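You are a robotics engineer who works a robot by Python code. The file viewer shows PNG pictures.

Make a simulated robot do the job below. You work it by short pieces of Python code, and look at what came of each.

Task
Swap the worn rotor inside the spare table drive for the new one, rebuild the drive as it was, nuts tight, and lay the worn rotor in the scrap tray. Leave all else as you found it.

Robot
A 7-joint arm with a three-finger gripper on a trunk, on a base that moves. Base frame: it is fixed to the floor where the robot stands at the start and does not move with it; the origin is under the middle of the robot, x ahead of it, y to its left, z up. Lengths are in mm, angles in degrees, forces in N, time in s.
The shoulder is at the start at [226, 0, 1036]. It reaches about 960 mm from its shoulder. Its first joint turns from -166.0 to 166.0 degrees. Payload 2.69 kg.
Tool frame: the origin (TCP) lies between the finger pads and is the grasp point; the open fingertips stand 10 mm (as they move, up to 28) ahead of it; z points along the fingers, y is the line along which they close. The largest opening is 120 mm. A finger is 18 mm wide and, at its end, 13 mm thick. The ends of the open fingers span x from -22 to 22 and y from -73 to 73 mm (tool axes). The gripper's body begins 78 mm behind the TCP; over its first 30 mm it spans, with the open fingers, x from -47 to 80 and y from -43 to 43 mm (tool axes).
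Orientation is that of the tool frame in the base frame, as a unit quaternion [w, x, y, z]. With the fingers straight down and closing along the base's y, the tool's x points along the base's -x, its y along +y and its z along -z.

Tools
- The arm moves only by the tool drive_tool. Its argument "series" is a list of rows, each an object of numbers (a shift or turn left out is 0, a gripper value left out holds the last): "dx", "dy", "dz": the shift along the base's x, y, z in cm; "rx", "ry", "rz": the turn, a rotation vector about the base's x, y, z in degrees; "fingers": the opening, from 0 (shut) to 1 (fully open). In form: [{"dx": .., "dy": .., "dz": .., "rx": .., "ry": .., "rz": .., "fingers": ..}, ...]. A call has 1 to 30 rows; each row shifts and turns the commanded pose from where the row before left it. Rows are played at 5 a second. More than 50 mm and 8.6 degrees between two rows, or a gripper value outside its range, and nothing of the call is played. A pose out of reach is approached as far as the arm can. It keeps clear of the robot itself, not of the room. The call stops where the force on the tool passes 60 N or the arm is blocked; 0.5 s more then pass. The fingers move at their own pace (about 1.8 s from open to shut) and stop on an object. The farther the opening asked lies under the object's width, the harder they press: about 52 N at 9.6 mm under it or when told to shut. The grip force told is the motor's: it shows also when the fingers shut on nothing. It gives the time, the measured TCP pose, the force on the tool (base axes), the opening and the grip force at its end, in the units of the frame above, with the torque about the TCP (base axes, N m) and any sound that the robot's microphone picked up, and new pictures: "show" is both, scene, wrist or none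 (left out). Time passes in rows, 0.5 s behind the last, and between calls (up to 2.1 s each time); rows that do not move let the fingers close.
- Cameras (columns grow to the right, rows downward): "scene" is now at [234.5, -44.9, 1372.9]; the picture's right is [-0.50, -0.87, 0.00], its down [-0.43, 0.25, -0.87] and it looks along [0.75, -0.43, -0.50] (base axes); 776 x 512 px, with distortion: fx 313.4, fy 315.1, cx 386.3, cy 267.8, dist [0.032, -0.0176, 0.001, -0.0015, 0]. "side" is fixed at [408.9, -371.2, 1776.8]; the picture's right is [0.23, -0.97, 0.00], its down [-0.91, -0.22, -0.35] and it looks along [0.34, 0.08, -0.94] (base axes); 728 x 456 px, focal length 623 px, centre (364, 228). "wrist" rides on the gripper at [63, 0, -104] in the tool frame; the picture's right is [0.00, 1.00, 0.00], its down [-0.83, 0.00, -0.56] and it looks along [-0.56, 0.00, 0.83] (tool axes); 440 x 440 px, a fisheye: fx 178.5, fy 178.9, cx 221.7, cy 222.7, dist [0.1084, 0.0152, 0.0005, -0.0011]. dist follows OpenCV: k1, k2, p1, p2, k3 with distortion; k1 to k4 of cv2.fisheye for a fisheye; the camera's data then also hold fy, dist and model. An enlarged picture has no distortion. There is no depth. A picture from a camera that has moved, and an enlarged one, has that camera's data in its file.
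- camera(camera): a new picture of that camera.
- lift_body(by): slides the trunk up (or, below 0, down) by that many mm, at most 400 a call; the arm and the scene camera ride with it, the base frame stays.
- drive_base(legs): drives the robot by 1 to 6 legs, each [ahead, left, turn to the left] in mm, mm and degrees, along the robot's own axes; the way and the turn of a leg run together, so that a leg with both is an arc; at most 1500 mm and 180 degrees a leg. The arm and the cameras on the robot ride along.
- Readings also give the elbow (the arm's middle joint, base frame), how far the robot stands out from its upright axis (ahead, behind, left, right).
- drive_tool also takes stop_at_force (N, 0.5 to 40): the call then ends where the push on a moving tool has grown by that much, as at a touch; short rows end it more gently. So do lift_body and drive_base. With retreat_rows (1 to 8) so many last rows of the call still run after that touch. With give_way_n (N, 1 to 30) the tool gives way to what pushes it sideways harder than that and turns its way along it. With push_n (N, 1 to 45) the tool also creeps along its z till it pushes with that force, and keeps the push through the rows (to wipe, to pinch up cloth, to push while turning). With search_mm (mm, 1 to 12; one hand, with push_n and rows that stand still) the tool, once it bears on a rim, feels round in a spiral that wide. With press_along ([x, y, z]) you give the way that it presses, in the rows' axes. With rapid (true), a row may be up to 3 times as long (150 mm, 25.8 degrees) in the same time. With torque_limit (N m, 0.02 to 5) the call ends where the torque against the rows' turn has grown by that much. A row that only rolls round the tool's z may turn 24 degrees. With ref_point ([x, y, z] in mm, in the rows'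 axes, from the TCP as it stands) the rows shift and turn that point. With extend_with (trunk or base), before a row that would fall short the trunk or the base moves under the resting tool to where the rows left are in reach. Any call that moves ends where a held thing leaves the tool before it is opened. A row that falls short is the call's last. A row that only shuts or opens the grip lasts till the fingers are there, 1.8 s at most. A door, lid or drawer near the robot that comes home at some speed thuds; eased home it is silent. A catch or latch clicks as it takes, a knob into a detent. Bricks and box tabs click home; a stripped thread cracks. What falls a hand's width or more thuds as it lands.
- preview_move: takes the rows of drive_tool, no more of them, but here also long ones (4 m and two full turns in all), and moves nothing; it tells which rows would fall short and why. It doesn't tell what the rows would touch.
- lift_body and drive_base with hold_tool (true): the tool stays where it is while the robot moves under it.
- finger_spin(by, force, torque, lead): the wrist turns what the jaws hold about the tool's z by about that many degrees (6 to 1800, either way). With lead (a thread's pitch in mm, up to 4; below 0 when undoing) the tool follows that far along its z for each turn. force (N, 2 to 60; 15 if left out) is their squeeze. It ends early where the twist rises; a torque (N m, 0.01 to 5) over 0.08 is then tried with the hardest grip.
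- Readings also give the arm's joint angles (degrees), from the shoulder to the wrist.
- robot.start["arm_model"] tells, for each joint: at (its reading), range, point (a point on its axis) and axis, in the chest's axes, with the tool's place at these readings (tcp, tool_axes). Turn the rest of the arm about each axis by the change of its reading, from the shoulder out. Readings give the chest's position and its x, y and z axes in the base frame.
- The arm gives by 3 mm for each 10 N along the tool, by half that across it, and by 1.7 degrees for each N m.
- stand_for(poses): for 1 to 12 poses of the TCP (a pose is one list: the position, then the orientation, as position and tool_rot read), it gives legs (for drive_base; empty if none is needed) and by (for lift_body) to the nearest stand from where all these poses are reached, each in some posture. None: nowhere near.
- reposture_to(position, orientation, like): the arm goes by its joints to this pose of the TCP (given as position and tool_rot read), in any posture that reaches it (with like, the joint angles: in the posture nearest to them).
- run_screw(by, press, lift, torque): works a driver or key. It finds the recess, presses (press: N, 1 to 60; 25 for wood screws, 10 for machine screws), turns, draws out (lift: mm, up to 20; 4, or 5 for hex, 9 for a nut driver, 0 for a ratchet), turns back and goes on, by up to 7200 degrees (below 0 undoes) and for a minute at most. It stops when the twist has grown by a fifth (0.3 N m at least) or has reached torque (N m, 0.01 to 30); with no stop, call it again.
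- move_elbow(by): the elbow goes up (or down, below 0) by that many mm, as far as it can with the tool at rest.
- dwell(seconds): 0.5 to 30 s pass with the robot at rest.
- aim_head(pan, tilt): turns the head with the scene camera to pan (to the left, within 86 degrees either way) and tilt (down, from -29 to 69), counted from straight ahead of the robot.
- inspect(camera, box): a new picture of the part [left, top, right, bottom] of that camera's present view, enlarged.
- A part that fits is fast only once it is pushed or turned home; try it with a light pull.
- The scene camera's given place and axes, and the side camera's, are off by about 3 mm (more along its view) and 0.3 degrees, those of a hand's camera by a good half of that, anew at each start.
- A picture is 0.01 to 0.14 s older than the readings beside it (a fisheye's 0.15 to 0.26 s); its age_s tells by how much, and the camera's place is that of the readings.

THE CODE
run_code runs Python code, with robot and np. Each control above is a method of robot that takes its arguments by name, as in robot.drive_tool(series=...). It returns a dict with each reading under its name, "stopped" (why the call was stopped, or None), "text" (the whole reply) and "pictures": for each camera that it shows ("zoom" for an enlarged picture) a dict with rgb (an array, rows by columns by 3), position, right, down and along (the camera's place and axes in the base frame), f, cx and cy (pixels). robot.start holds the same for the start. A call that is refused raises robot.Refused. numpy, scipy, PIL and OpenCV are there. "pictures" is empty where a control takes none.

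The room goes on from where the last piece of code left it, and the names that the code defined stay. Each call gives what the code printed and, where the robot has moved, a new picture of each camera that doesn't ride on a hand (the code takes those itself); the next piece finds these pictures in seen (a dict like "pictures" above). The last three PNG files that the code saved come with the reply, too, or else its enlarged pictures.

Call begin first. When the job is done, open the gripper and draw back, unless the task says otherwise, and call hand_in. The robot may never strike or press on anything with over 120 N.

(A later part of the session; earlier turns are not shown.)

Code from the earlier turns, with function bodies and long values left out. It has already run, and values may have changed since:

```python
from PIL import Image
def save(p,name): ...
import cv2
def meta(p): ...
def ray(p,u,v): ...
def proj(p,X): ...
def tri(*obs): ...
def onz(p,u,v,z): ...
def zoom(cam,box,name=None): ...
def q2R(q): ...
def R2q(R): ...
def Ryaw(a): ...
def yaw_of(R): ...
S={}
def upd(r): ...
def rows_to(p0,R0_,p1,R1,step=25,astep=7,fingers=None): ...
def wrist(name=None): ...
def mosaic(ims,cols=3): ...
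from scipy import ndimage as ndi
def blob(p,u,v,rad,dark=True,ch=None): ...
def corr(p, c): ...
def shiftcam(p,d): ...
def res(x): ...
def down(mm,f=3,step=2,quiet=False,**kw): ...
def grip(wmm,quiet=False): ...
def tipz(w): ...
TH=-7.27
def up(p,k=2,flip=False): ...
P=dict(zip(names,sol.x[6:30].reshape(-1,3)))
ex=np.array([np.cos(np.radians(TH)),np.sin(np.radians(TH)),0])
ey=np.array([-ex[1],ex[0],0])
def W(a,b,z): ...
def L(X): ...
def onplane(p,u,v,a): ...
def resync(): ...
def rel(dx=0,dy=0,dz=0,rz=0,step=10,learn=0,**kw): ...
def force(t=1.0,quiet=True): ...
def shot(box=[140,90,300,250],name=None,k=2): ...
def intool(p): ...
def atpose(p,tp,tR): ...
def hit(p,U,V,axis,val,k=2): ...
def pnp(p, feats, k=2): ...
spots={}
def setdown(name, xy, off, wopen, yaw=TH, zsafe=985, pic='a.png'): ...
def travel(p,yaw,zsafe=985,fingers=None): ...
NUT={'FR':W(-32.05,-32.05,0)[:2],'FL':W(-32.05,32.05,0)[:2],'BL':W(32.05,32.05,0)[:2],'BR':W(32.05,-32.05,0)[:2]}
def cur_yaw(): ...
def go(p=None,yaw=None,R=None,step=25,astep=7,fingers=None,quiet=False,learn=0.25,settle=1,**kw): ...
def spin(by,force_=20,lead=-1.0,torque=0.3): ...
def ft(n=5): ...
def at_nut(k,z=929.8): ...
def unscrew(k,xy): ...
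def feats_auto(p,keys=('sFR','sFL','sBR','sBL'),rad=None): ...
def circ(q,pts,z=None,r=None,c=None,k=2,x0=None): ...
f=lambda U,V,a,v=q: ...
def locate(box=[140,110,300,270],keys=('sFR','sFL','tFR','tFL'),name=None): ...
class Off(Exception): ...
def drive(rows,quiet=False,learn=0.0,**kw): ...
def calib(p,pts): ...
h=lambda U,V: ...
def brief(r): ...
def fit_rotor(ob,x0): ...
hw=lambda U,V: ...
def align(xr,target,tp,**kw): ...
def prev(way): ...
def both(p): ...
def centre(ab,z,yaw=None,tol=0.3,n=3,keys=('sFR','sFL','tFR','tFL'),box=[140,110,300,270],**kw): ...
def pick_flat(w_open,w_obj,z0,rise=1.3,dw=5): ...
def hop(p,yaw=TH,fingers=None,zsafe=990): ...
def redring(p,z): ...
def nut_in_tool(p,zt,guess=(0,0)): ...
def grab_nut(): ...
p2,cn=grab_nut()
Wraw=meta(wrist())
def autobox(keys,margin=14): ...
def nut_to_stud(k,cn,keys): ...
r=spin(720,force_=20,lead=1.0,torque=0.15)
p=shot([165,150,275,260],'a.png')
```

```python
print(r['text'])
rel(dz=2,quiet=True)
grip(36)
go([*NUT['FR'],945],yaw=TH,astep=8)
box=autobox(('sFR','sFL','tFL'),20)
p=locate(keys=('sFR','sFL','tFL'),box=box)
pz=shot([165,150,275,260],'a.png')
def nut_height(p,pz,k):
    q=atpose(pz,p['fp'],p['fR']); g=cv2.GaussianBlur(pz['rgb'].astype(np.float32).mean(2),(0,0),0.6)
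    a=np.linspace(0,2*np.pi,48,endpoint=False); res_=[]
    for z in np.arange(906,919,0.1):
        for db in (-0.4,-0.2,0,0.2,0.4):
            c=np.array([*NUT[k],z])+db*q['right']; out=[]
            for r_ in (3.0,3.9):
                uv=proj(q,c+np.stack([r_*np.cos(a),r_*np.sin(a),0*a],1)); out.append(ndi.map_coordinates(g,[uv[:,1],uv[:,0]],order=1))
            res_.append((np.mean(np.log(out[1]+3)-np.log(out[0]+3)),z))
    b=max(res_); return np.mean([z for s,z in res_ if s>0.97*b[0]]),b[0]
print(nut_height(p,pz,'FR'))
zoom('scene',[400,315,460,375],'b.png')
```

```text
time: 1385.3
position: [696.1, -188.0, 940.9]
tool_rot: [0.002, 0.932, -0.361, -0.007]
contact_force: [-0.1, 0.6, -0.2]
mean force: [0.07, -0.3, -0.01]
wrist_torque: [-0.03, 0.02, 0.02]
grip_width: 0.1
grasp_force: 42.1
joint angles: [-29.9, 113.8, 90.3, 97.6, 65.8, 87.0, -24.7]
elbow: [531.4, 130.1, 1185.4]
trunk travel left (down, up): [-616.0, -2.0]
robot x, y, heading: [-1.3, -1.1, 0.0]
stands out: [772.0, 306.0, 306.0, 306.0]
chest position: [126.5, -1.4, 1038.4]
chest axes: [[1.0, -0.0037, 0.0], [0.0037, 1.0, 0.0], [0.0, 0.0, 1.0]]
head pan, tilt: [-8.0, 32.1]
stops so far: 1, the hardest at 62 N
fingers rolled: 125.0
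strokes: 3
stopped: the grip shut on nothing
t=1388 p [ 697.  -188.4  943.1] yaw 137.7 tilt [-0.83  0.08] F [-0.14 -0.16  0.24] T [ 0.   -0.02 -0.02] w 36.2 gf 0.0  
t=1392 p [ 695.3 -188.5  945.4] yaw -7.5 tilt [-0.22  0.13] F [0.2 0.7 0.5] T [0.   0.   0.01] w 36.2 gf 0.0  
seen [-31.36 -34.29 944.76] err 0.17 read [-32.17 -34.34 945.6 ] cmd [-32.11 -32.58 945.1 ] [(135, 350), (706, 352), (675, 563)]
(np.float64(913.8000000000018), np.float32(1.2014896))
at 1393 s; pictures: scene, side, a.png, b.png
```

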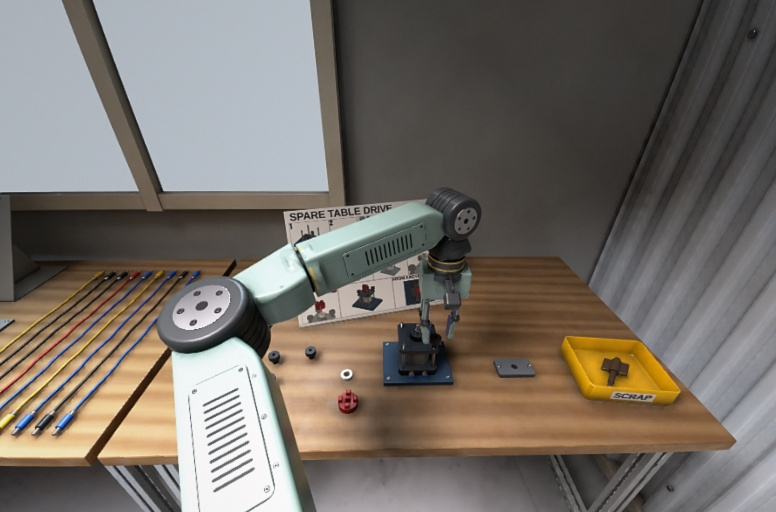

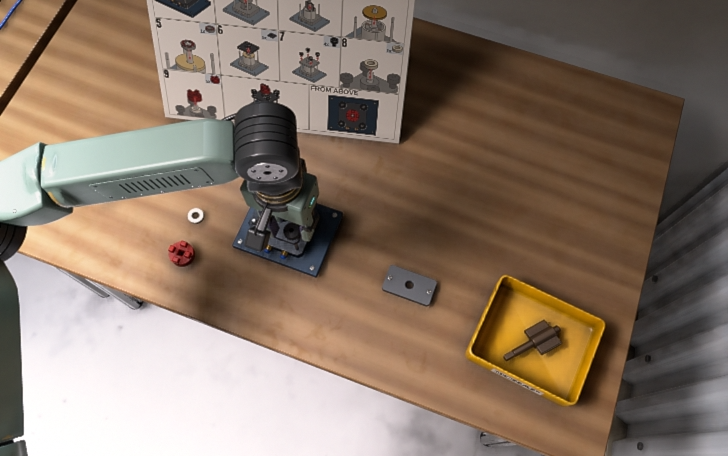

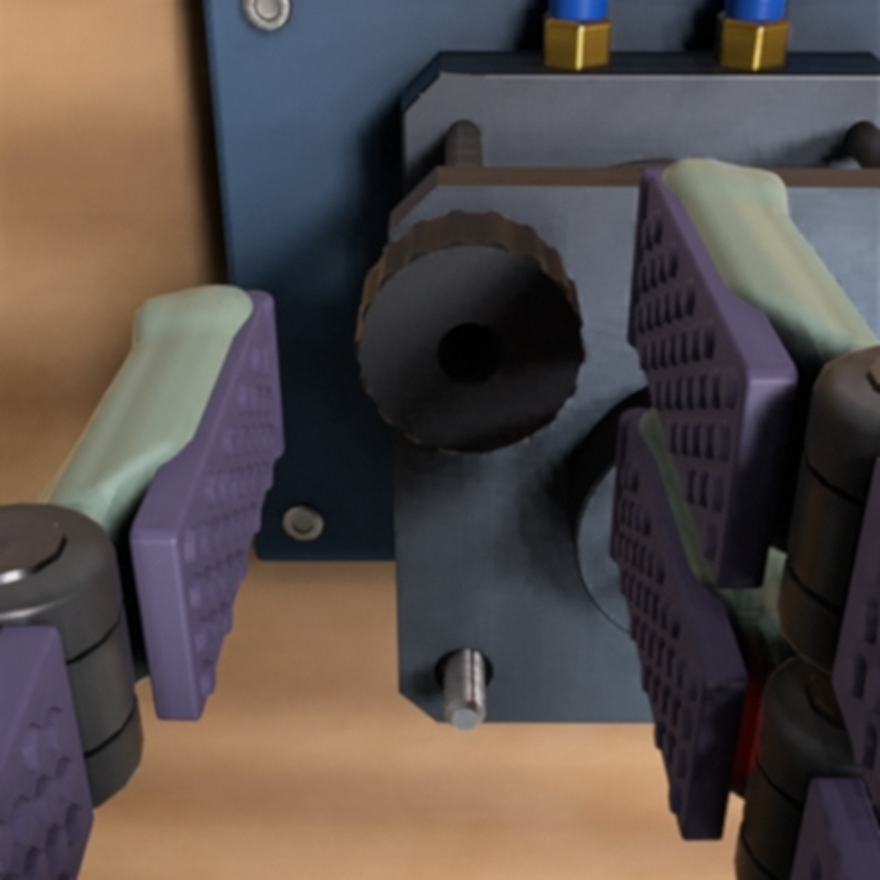

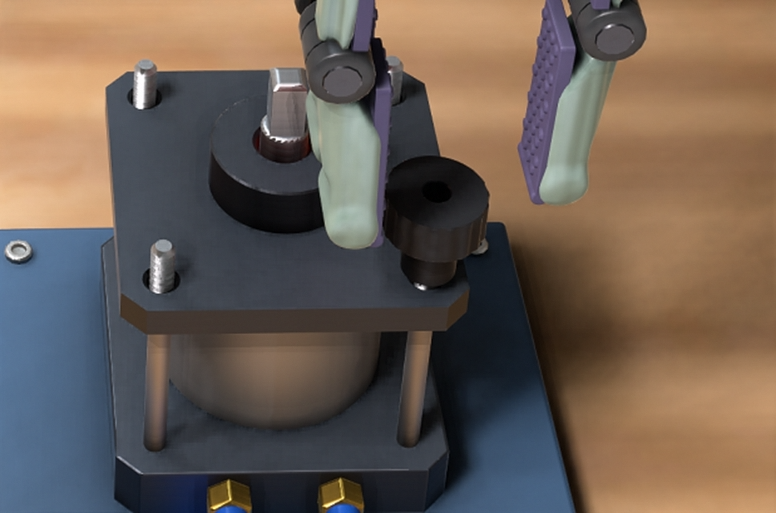

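```python
KEYS={'FR':('sFR','sFL'),'FL':('sFR','sFL'),'BL':('sFL','sFR'),'BR':('sFR','sFL')}
def roll(deg,per=14,dz=0.,**kw):
    n=int(np.ceil(abs(deg)/per)); row=dict(rz=deg/n)
    if dz: row['dz']=dz/n/10
    return drive([row]*n+[dict(dx=0.)],quiet=True,**kw)
def stroke(k,ztop,deg=280,per=8,tl=0.15,w=18):
    # open, wind back to yaw 255, grip, turn clockwise
    if S['r']['grip_width']<31: grip(33,True)
    roll(255-cur_yaw())
    go([*NUT[k],ztop+20],yaw=255,quiet=True,step=3,learn=0.3)
    grip(26,True); r=grip(w,True); assert r['grip_width']>22, 'no nut'
    y0=cur_yaw()
    r=roll(-deg,per=per,dz=-deg/360,torque_limit=tl)
    done=y0-cur_yaw()
    if not r['stopped']: brief(r)
    print('   turned %.0f'%done)
    return done,bool(r['stopped'])
def measure(k,name=None,keys=None):
    if S['r']['grip_width']<31: grip(34,True)
    go([*NUT[k],S['cp'][2]],yaw=TH,astep=8,quiet=True)
    keys=keys or KEYS[k]
    p=locate(keys=keys,box=autobox(keys,20)); pz=shot([165,150,275,260],name)
    h,s=nut_height(p,pz,k); print('nut top %.1f (score %.2f)'%(h,s)); return h
go([*NUT['FR'],934],step=3,stop_at_force=3)
zt=913.8
for i in range(2):
    d,st=stroke('FR',zt); zt-=d/360
    if st: break
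print(zt); h=measure('FR','a.png')
zoom('scene',[400,315,460,375],'b.png')
```

```text
t=1394 p [ 696.  -187.6  933.9] yaw -7.2 tilt [-0.34  0.14] F [-0.8  0.1 -1. ] T [0.01 0.02 0.02] w 36.2 gf 0.1  
t=1409 p [ 697.2 -187.1  932.2] yaw -25.3 tilt [0.25 0.06] F [-0.7  3.2  0. ] T [ 0.06 -0.02  0.04] w 24.4 gf 27.1  
   turned 280
t=1426 p [ 696.7 -186.1  932. ] yaw -25.0 tilt [-0.11  0.02] F [-0.7  3.7  0.3] T [-0.08  0.01  0.  ] w 24.0 gf 24.4  
   turned 280
912.2444444444443
seen [-32.22 -33.56 933.14] err 0.06 read [-32.7 -33.3 933.8] cmd [-32.24 -32.32 932.7 ] [(133, 363), (711, 366)]
nut top 912.3 (score 1.19)
at 1429 s; pictures: scene, side, a.png, b.png
```

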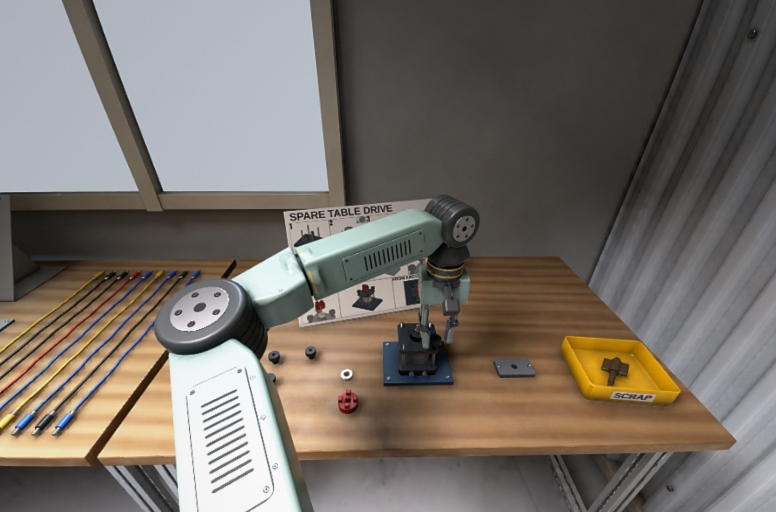

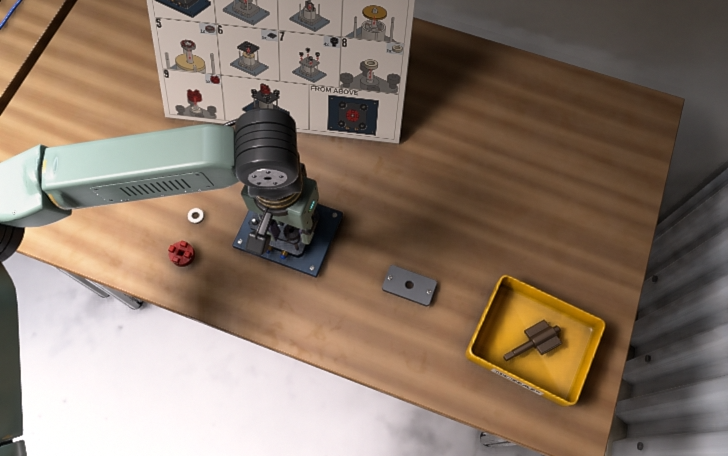

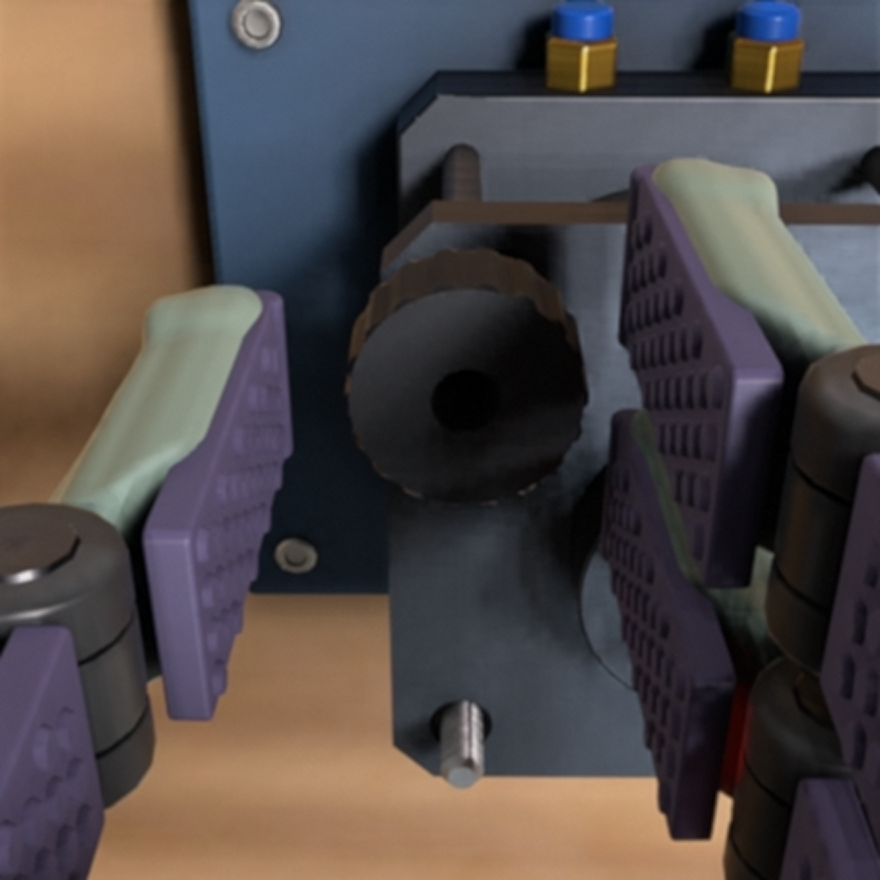

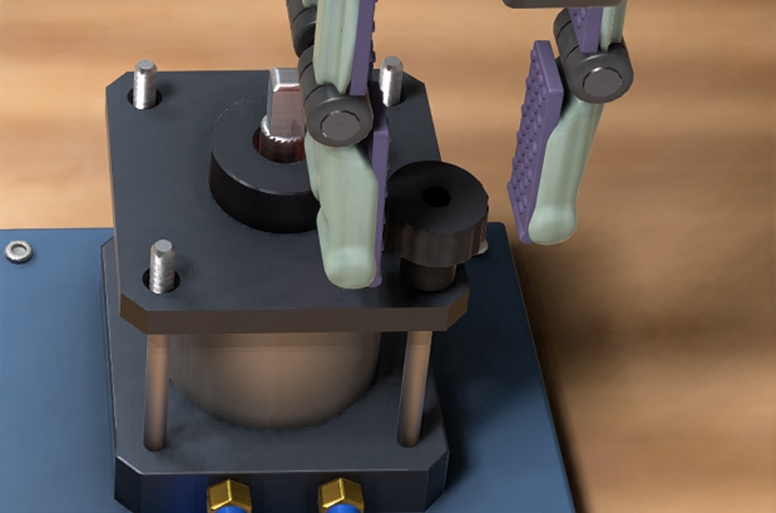

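```python
BIAS=np.array([0.1,0.7])
def stroke(k,ztop,deg=280,per=8,tl=0.15,w=18):
    if S['r']['grip_width']<31: grip(33,True)
    roll(255-cur_yaw())
    go([*(NUT[k]+BIAS),ztop+20],yaw=255,quiet=True,step=3,learn=0.0)
    grip(26,True); r=grip(w,True); assert r['grip_width']>22, 'no nut'
    y0=cur_yaw()
    r=roll(-deg,per=per,dz=-deg/360,torque_limit=tl)
    done=y0-cur_yaw()
    if not r['stopped']: brief(r)
    print('   turned %.0f'%done)
    return done,bool(r['stopped'])
d,st=stroke('FR',912.3); H={'FR':measure('FR')}
rel(dz=20,step=4,quiet=True,stop_at_force=3)
NP=spots['nBL']['p'].copy()
hop([NP[0],NP[1],862],fingers=36/120)
p2,cn=grab_nut(); Image.fromarray(up(p2)).save('c.png')
p1=nut_to_stud('BL',cn,('sFL','tFL'))
```

```text
t=1444 p [ 696.4 -186.   931.2] yaw -25.3 tilt [ 0.11 -0.03] F [3.7 0.3 1. ] T [-0.01 -0.06  0.01] w 24.4 gf 27.2  
   turned 280
seen [-32.13 -33.37 932.8 ] err 0.04 read [-32.01 -31.59 932.8 ] cmd [-32.01 -31.96 931.84] [(140, 365), (715, 365)]
nut top 911.3 (score 1.27)
t=1456 p [786.3  78.3 862.7] yaw -7.6 tilt [-0.34  0.02] F [-0.3  0.1 -0.4] T [-0.01  0.03 -0.02] w 35.9 gf 0.0  
nut at [-0.18  1.18] score 1.27
nut at [ 0.18 -0.14] score 1.52
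t=1464 p [785.1  79.7 846.6] yaw -7.0 tilt [ 0.11 -0.12] F [-0.01  0.07 -0.32] T [0.   0.01 0.03] w 24.0 gf 27.4  
in hand [0.42 0.28] score 1.50 w 24.0
t=1474 p [ 769.2 -132.5  952. ] yaw -7.0 tilt [ 0.22 -0.13] F [-0.8 -0.2  0.3] T [ 0.02  0.03 -0.01] w 24.0 gf 27.1  
seen [ 33.01  30.35 951.43] err 0.10 read [ 33.66  32.03 952.1 ] cmd [ 32.83  31.51 951.25] [(510, 204), (361, 288)]
seen [ 32.04  31.63 950.7 ] err 0.09 read [ 31.89  33.31 950.4 ] cmd [ 32.29  32.93 951.25] [(503, 210), (352, 296)]
seen [ 33.09  32.58 951.46] err 0.10 read [ 33.26  33.59 951.7 ] cmd [ 32.72  33.07 951.25] [(499, 203), (346, 287)]
seen [ 32.12  31.58 951.29] err 0.05 read [ 32.93  32.24 951.2 ] cmd [ 32.1   32.26 951.25] [(503, 210), (353, 295)]
t=1483 p [ 767.8 -130.7  935.8] yaw -7.0 tilt [ 0.11 -0.01] F [-0.1  1.3  0.3] T [0.04 0.02 0.  ] w 24.0 gf 27.3 STOP:stopped in row 26: the force on the tool changed by as much as was ask 
t=1484 p [ 767.8 -130.7  935.8] yaw -7.0 tilt [ 0.11 -0.01] F [-0.08  2.32 -1.82] T [ 0.02 -0.05 -0.01] w 24.0 gf 27.3  
seen [ 32.56  31.85 935.56] err 0.03 read [ 32.31  32.36 935.8 ] cmd [ 32.31  32.36 935.8 ] [(512, 198), (351, 288)]
at 1484 s; pictures: scene, side, c.png, a.png, b.png
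```

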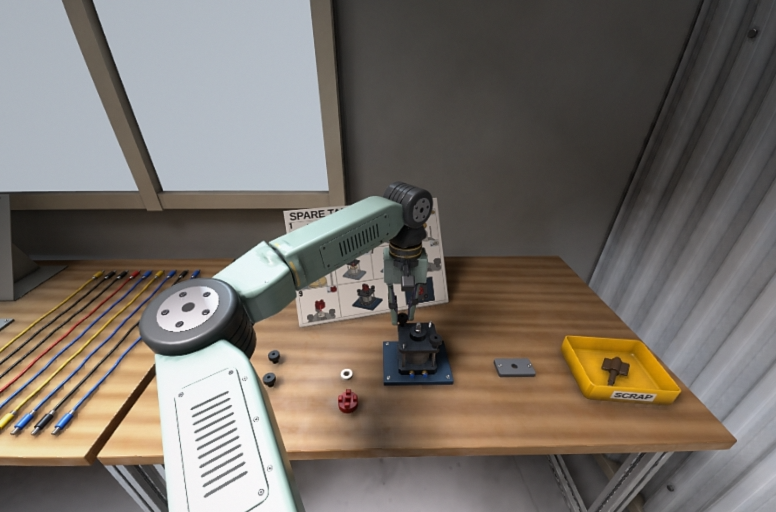

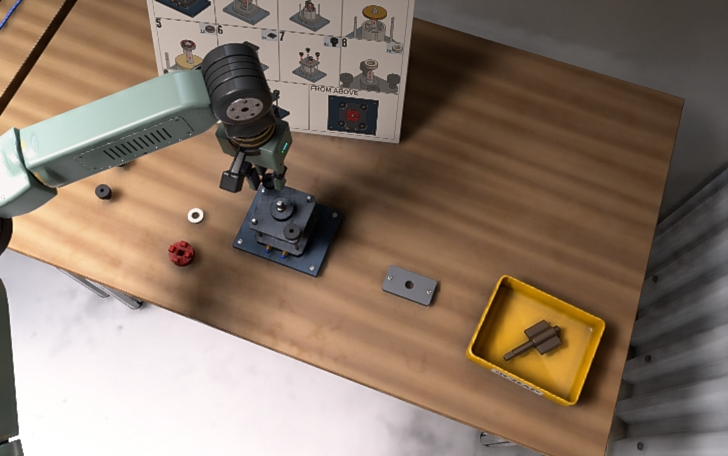

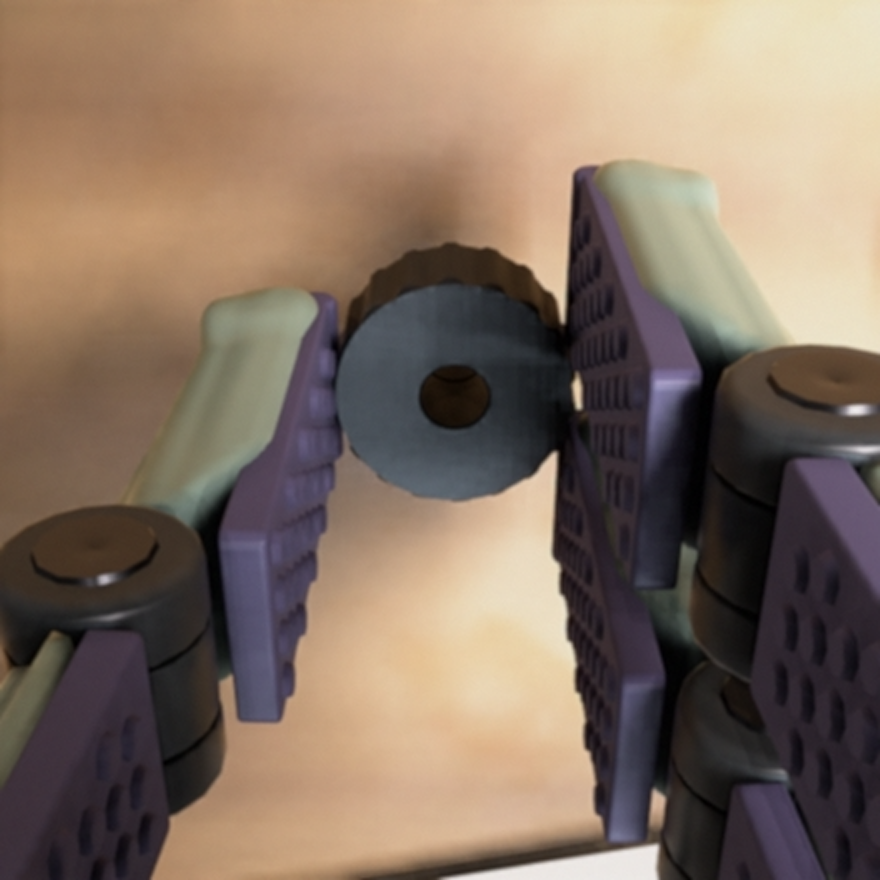

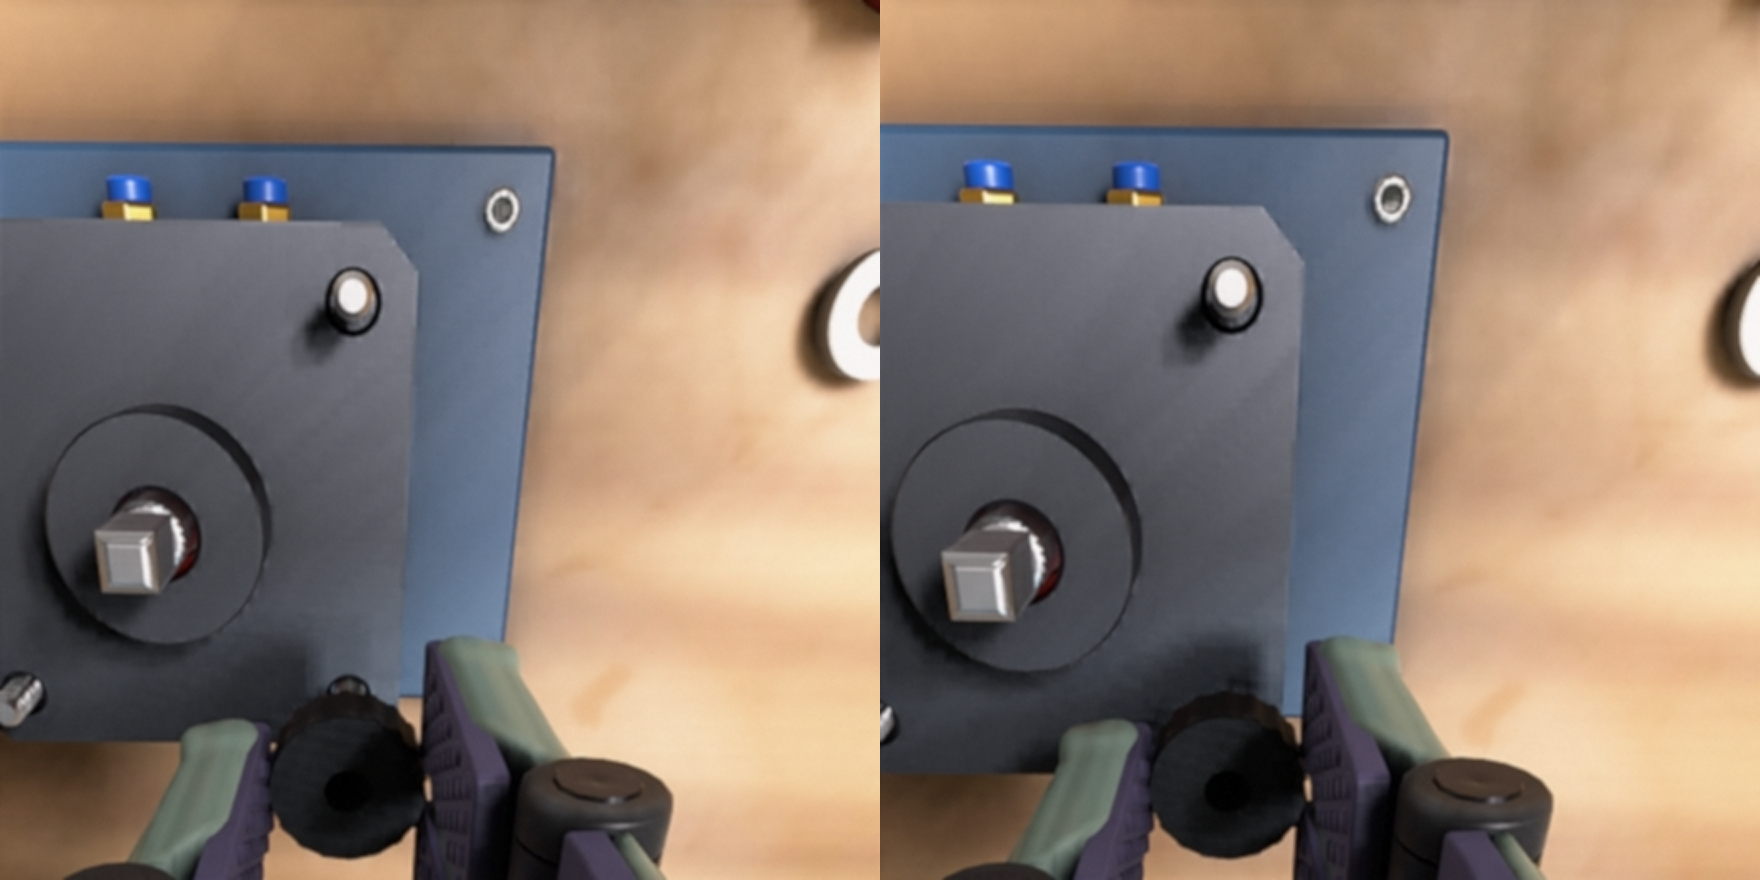

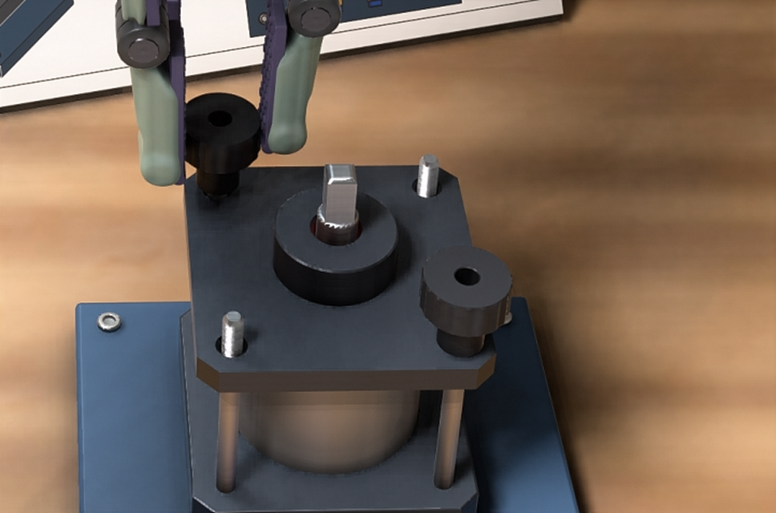

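```python
def rundown(k,keys,n=4):
    rel(dz=-0.9,quiet=True)
    r=roll(-20,per=4,dz=-0.1,torque_limit=0.15); brief(r)
    zt=914.5
    for i in range(n):
        d,st=stroke(k,zt); zt-=d/360
        if st: break
    print('expected %.1f'%zt)
    H[k]=measure(k,'a.png',keys)
    zoom('scene',[390,300,460,370],'b.png')
rundown('BL',('sFL','tFL'))
```

```text
t=1486 p [ 767.7 -130.7  935.8] yaw -27.3 tilt [-0.11  0.03] F [ 0.3  1.1 -0.4] T [0.02 0.05 0.04] w 24.0 gf 26.5  
t=1503 p [ 766.2 -130.8  935.5] yaw -25.2 tilt [-0.07 -0.34] F [-0.2  1.2 -0.4] T [ 0.01 -0.01  0.06] w 24.3 gf 26.7  
   turned 280
t=1520 p [ 767.9 -130.9  935.4] yaw -25.2 tilt [-0.27 -0.17] F [-2.1  0.3 -2.8] T [-0.01  0.    0.03] w 24.0 gf 24.9  
   turned 280
t=1537 p [ 766.8 -130.3  935.5] yaw -25.2 tilt [-0.3  -0.29] F [-0.4  0.8  0.5] T [-0.01 -0.03  0.03] w 24.5 gf 26.2  
   turned 280
t=1553 p [ 766.9 -130.5  935.3] yaw -25.5 tilt [-0.19 -0.31] F [-0.3  0.1  0.9] T [ 0.03  0.   -0.01] w 24.1 gf 25.6  
   turned 280
expected 911.4
seen [ 32.45  31.64 935.26] err 0.07 read [ 31.43  32.15 935.5 ] cmd [ 31.89  32.07 932.39] [(512, 190), (346, 281)]
nut top 911.3 (score 1.50)
at 1556 s; pictures: scene, side, a.png, b.png
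```

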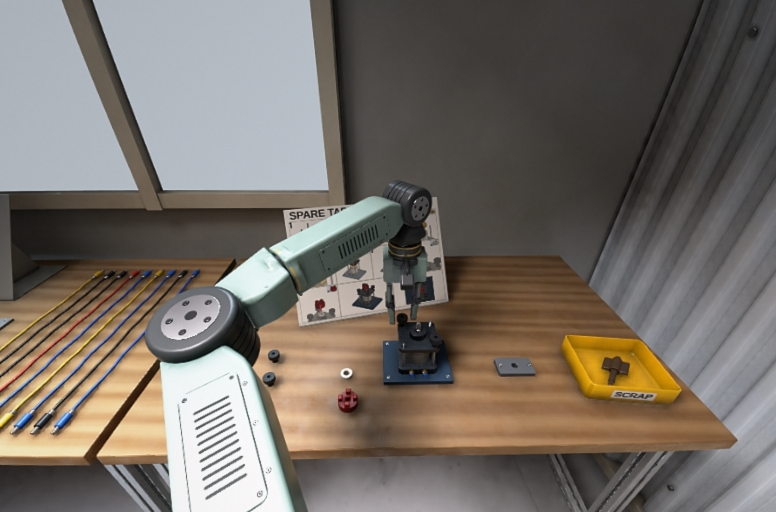

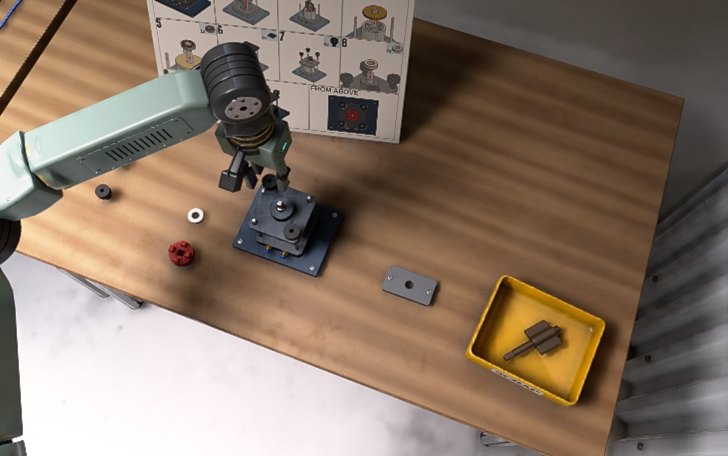

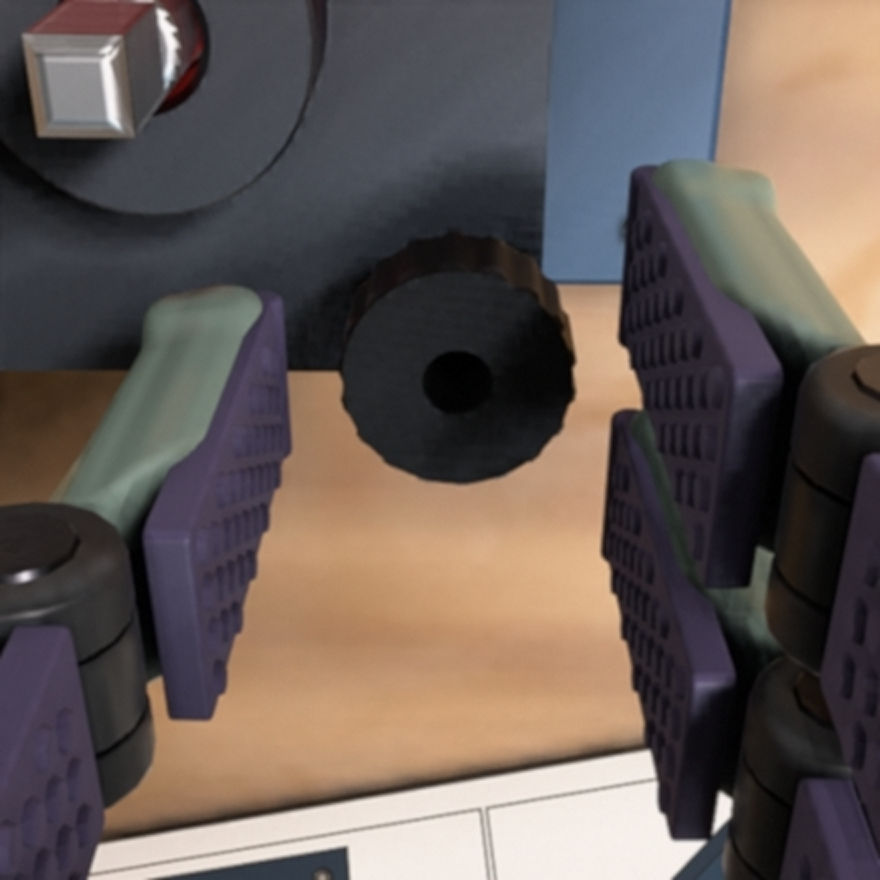

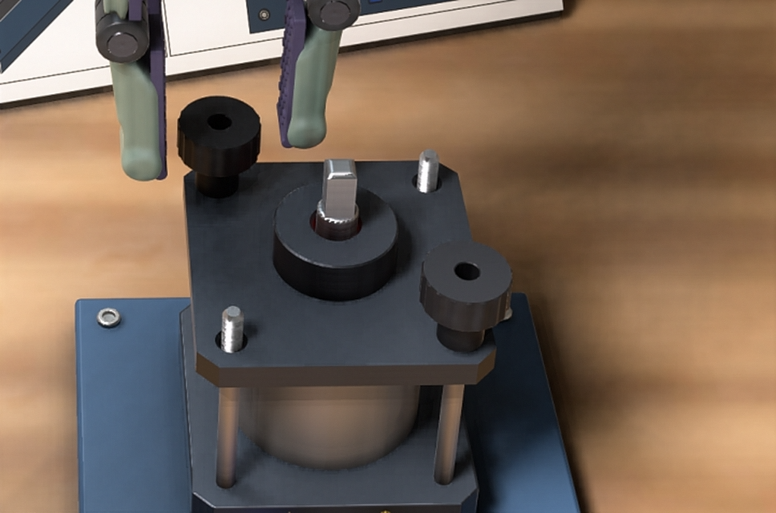

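```python
def stroke(k,ztop,deg=280,per=8,tl=0.15,w=18):
    if S['r']['grip_width']<31: grip(33,True)
    roll(255-cur_yaw())
    S['cp'][2]=S['p'][2]
    go([*(NUT[k]+BIAS),ztop+20.3],yaw=255,quiet=True,step=3,learn=0.0)
    assert 928.8<S['p'][2]<ztop+24, S['p']
    grip(26,True); r=grip(w,True); assert r['grip_width']>22, 'no nut'
    y0=cur_yaw()
    r=roll(-deg,per=per,dz=-deg/360,torque_limit=tl)
    done=y0-cur_yaw()
    if not r['stopped']: brief(r)
    print('   turned %.0f'%done)
    return done,bool(r['stopped'])
S['cp'][2]=S['p'][2]
rel(dz=20,step=4,quiet=True,stop_at_force=3)
NP=spots['nBR']['p'].copy()
hop([NP[0],NP[1],862],fingers=36/120)
p2,cn=grab_nut(); Image.fromarray(up(p2)).save('c.png')
p1=nut_to_stud('BR',cn,('sFR','tFL'))
```

```text
t=1565 p [785.3 162.1 860.3] yaw -7.3 tilt [0.01 0.11] F [ 0.2 -0.2  0.1] T [0.02 0.02 0.02] w 35.6 gf 0.1  
nut at [ 1.05 -0.35] score 1.56
nut at [ 0.18 -0.04] score 1.73
t=1572 p [784.3 160.6 845.8] yaw -7.3 tilt [0.01 0.11] F [-0.07  0.04 -0.14] T [ 0.02 -0.05  0.  ] w 24.0 gf 27.8  
in hand [0.28 0.22] score 1.88 w 24.0
t=1584 p [ 760.4 -194.2  950.9] yaw -7.3 tilt [-0.01 -0.23] F [1.1 0.4 0.3] T [-0.02 -0.03  0.01] w 24.0 gf 28.1  
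seen [ 32.7  -32.84 950.86] err 0.02 read [ 33.02 -31.67 951.2 ] cmd [ 32.5  -32.09 950.98] [(140, 224), (706, 307)]
seen [ 31.77 -32.37 952.23] err 0.08 read [ 31.84 -30.3  951.3 ] cmd [ 32.14 -31.52 950.98] [(140, 230), (698, 315)]
seen [ 32.68 -32.83 950.61] err 0.04 read [ 32.47 -32.14 950.  ] cmd [ 32.7  -31.41 950.98] [(140, 224), (706, 307)]
seen [ 32.69 -31.87 950.75] err 0.04 read [ 33.61 -31.59 951.6 ] cmd [ 32.36 -30.85 950.98] [(136, 224), (700, 307)]
t=1591 p [ 758.6 -193.6  941.5] yaw -7.3 tilt [-0.01 -0.23] F [-0.2  0.5 -0.6] T [ 0.   -0.03  0.01] w 24.0 gf 28.4 STOP:stopped in row 18: the force on the tool changed by as much as was ask 
t=1592 p [ 758.6 -193.7  941.7] yaw -7.3 tilt [-0.01 -0.23] F [ 0.11 -0.03 -0.22] T [ 0.   -0.01  0.  ] w 24.0 gf 27.7  
seen [ 31.88 -32.05 941.74] err 0.02 read [ 31.16 -31.3  941.7 ] cmd [ 31.14 -31.2  941.5 ] [(131, 224), (725, 311)]
at 1593 s; pictures: scene, side, c.png, a.png, b.png
```

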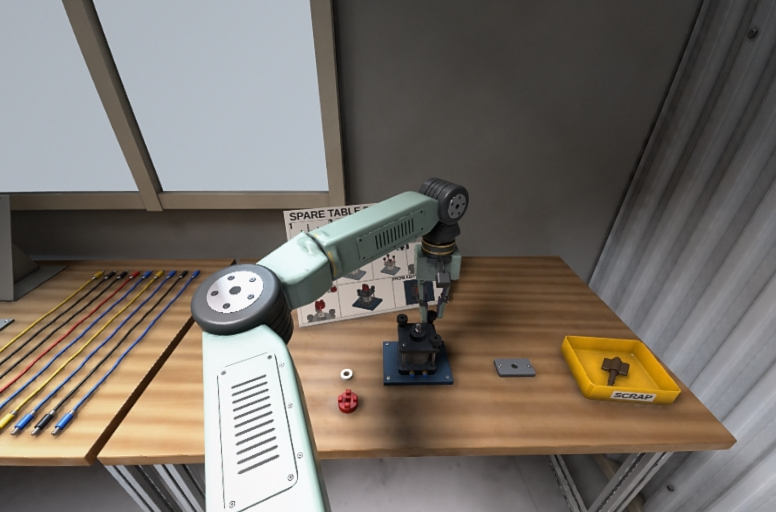

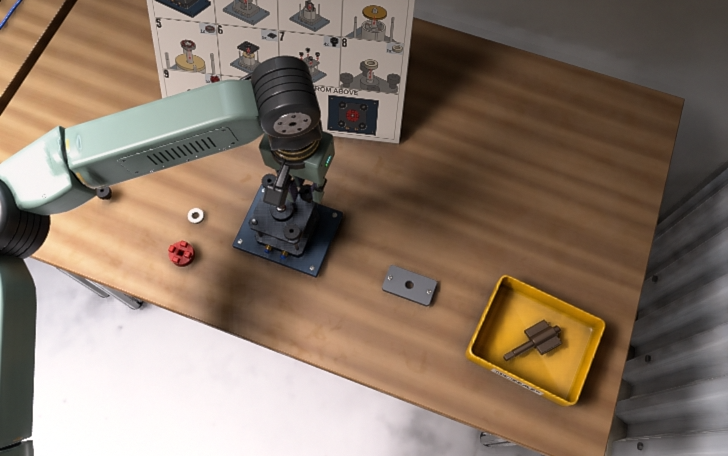

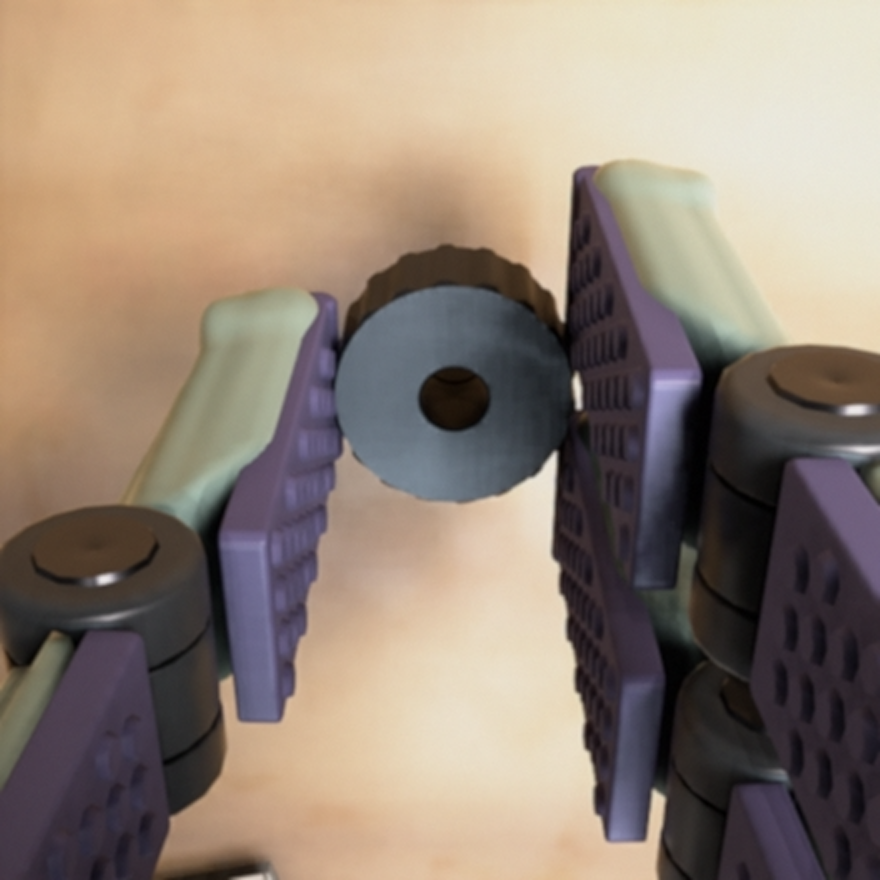

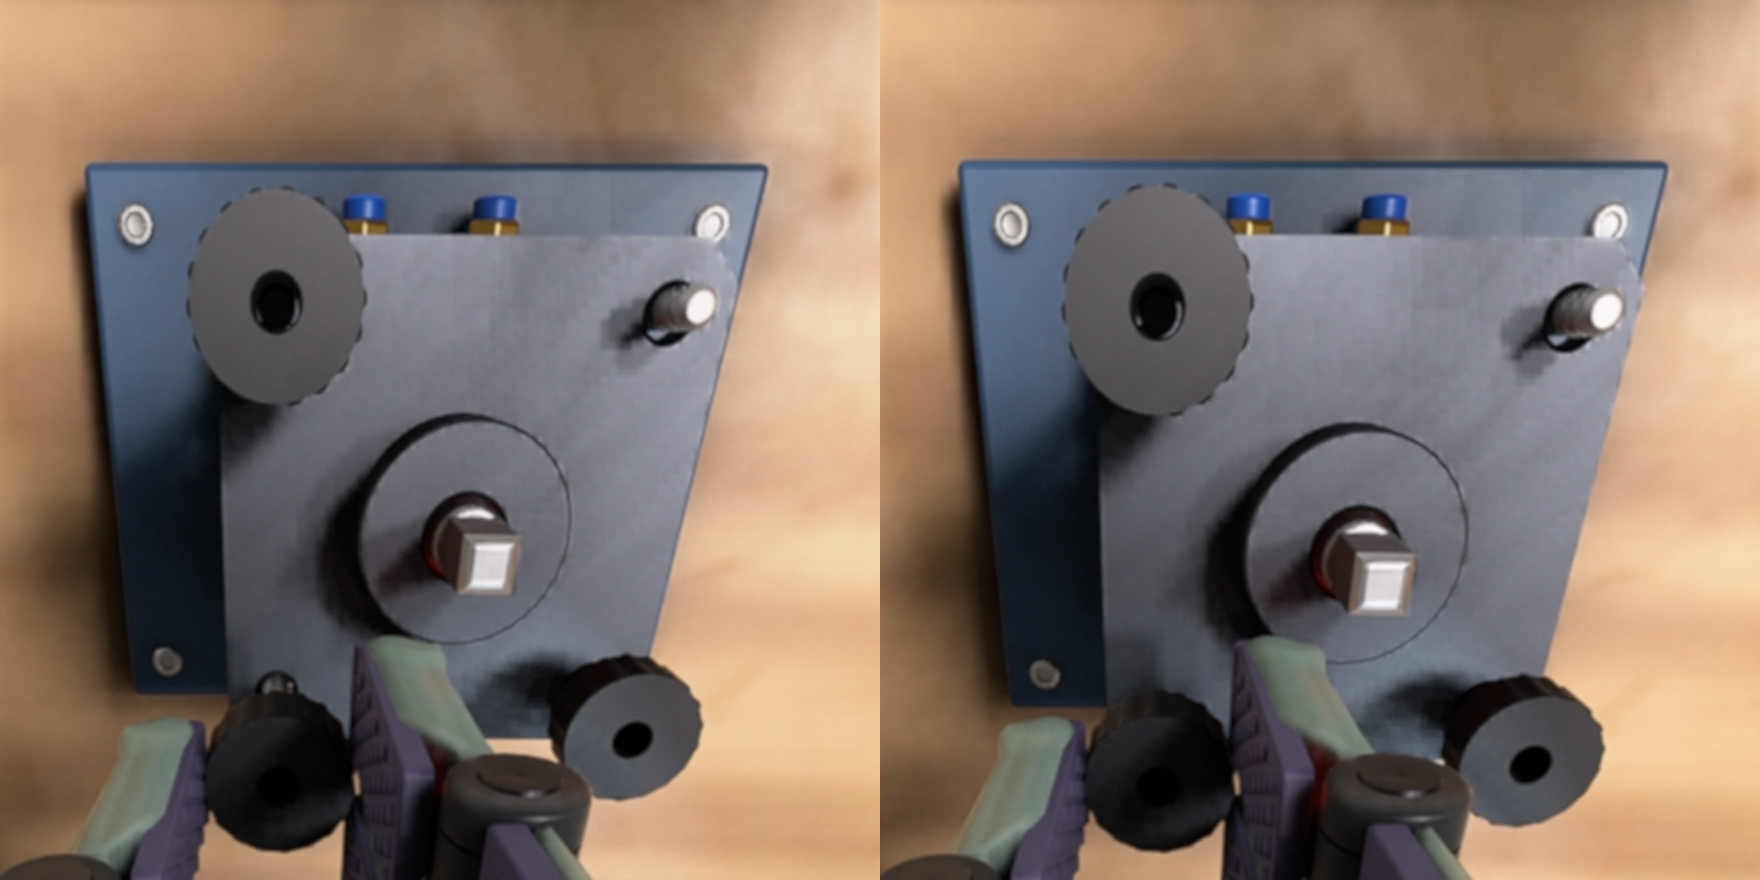

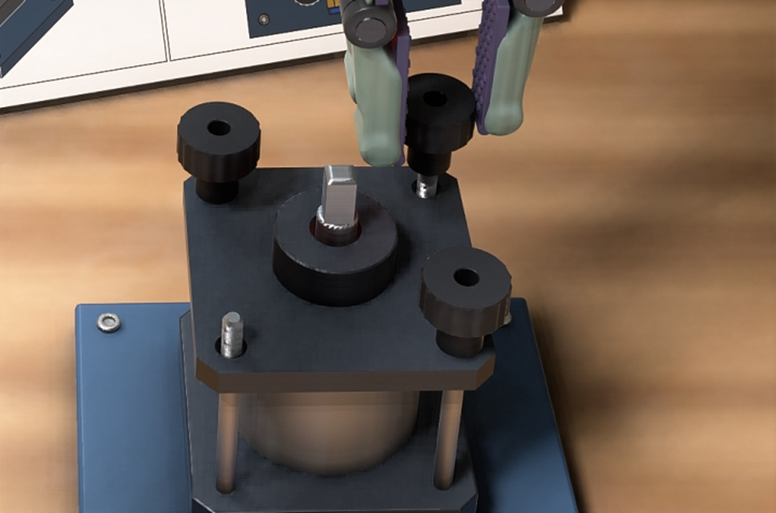

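```python
d=0.6*ex-0.25*ey
rel(d[0],d[1],0.8,quiet=True)
keys=('sFR','tFL'); box=autobox(keys,20); p=locate(keys=keys,box=box)
r=down(11,f=4,step=0.5); force(quiet=False)
p=locate(keys=keys,box=box,name='a.png')
zoom('scene',[390,300,460,370],'b.png')
```

```text
seen [ 32.95 -32.07 943.11] err 0.04 read [ 32.3  -30.75 943.5 ] cmd [ 31.74 -31.45 942.3 ] [(137, 231), (710, 312)]
t=1599 p [ 760.4 -193.6  933.5] yaw -7.3 tilt [-0.01 -0.11] F [-0.2 -0.9  1.1] T [ 0.06 -0.03  0.  ] w 24.0 gf 27.5 STOP:stopped in row 22: the force on the tool changed by as much as was ask 
t=1600 p [ 760.5 -193.6  933.5] yaw -7.3 tilt [-0.01 -0.11] F [-0.3  -0.11 -2.02] T [ 0.04 -0.03  0.  ] w 24.0 gf 27.8  
seen [ 32.68 -32.59 935.39] err 0.02 read [ 32.51 -31.63 935.4 ] cmd [ 32.93 -30.97 933.5 ] [(135, 228), (737, 312)]
at 1601 s; pictures: scene, side, a.png, b.png
```

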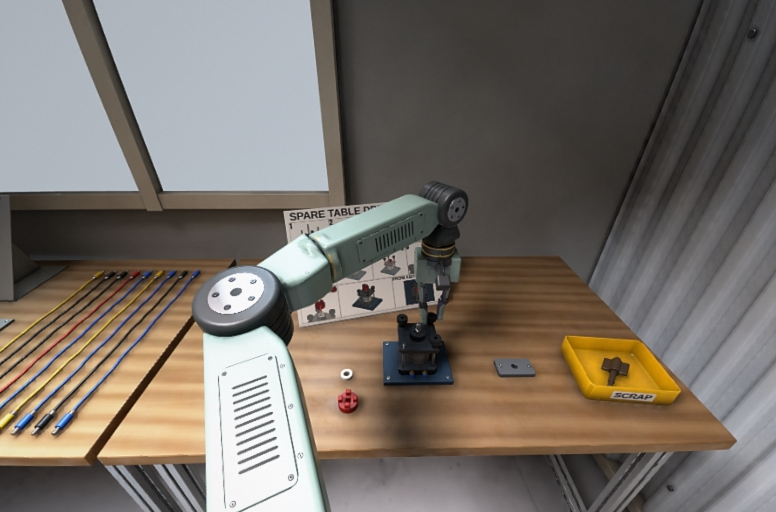

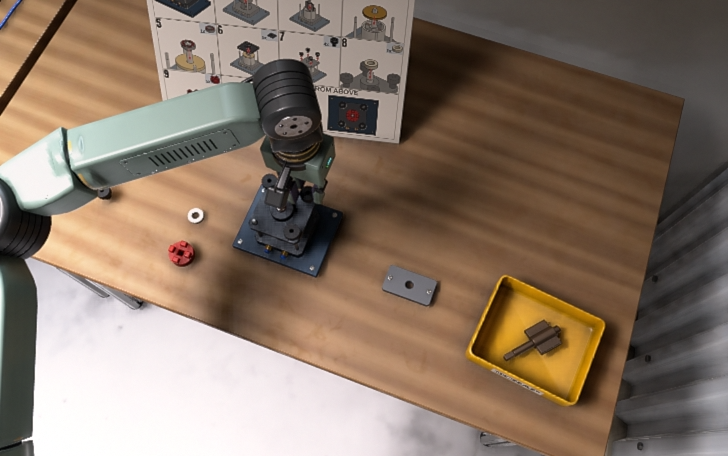

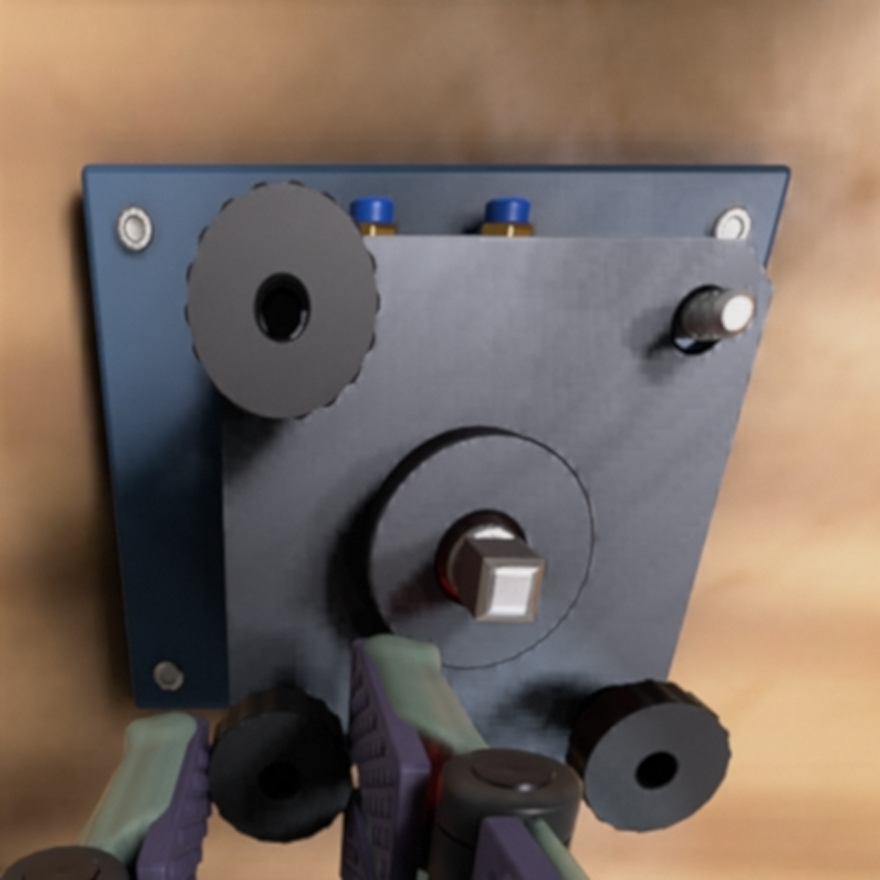

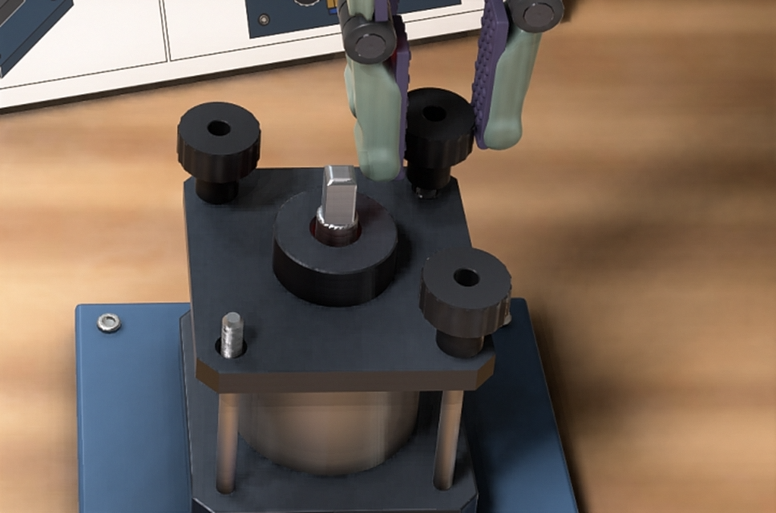

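```python
S['cp']=np.array([*(NUT['BR']+BIAS),935.2])
rundown('BR',('sFR','tFL'))
```

```text
t=1602 p [ 760.1 -194.2  934. ] yaw -27.4 tilt [-0.14 -0.08] F [-0.6  0.4 -0.8] T [0.   0.02 0.01] w 24.0 gf 28.2  
t=1619 p [ 760.3 -194.4  934.3] yaw -25.2 tilt [-0.42  0.21] F [-4.4  0.1 -0.5] T [0.07 0.12 0.04] w 24.4 gf 27.1  
   turned 280
t=1637 p [ 759.9 -194.4  932.8] yaw -25.2 tilt [0.02 0.11] F [-1.7 -1.8 -1. ] T [-0.02 -0.06  0.02] w 24.0 gf 24.2  
   turned 280
t=1654 p [ 760.4 -193.2  932.6] yaw -25.3 tilt [-0.42  0.21] F [-3.6  0.6 -0.7] T [0.09 0.08 0.01] w 24.5 gf 27.0  
   turned 280
t=1672 p [ 760.3 -194.4  933.3] yaw -25.4 tilt [-0.45  0.1 ] F [-4.8  0.3 -2.9] T [0.   0.06 0.05] w 24.1 gf 25.2  
   turned 280
expected 911.4
seen [ 33.44 -32.24 932.78] err 0.10 read [ 34.22 -31.61 935.  ] cmd [ 32.62 -31.96 932.49] [(128, 254), (706, 327)]
nut top 910.7 (score 1.28)
at 1676 s; pictures: scene, side, a.png, b.png
```

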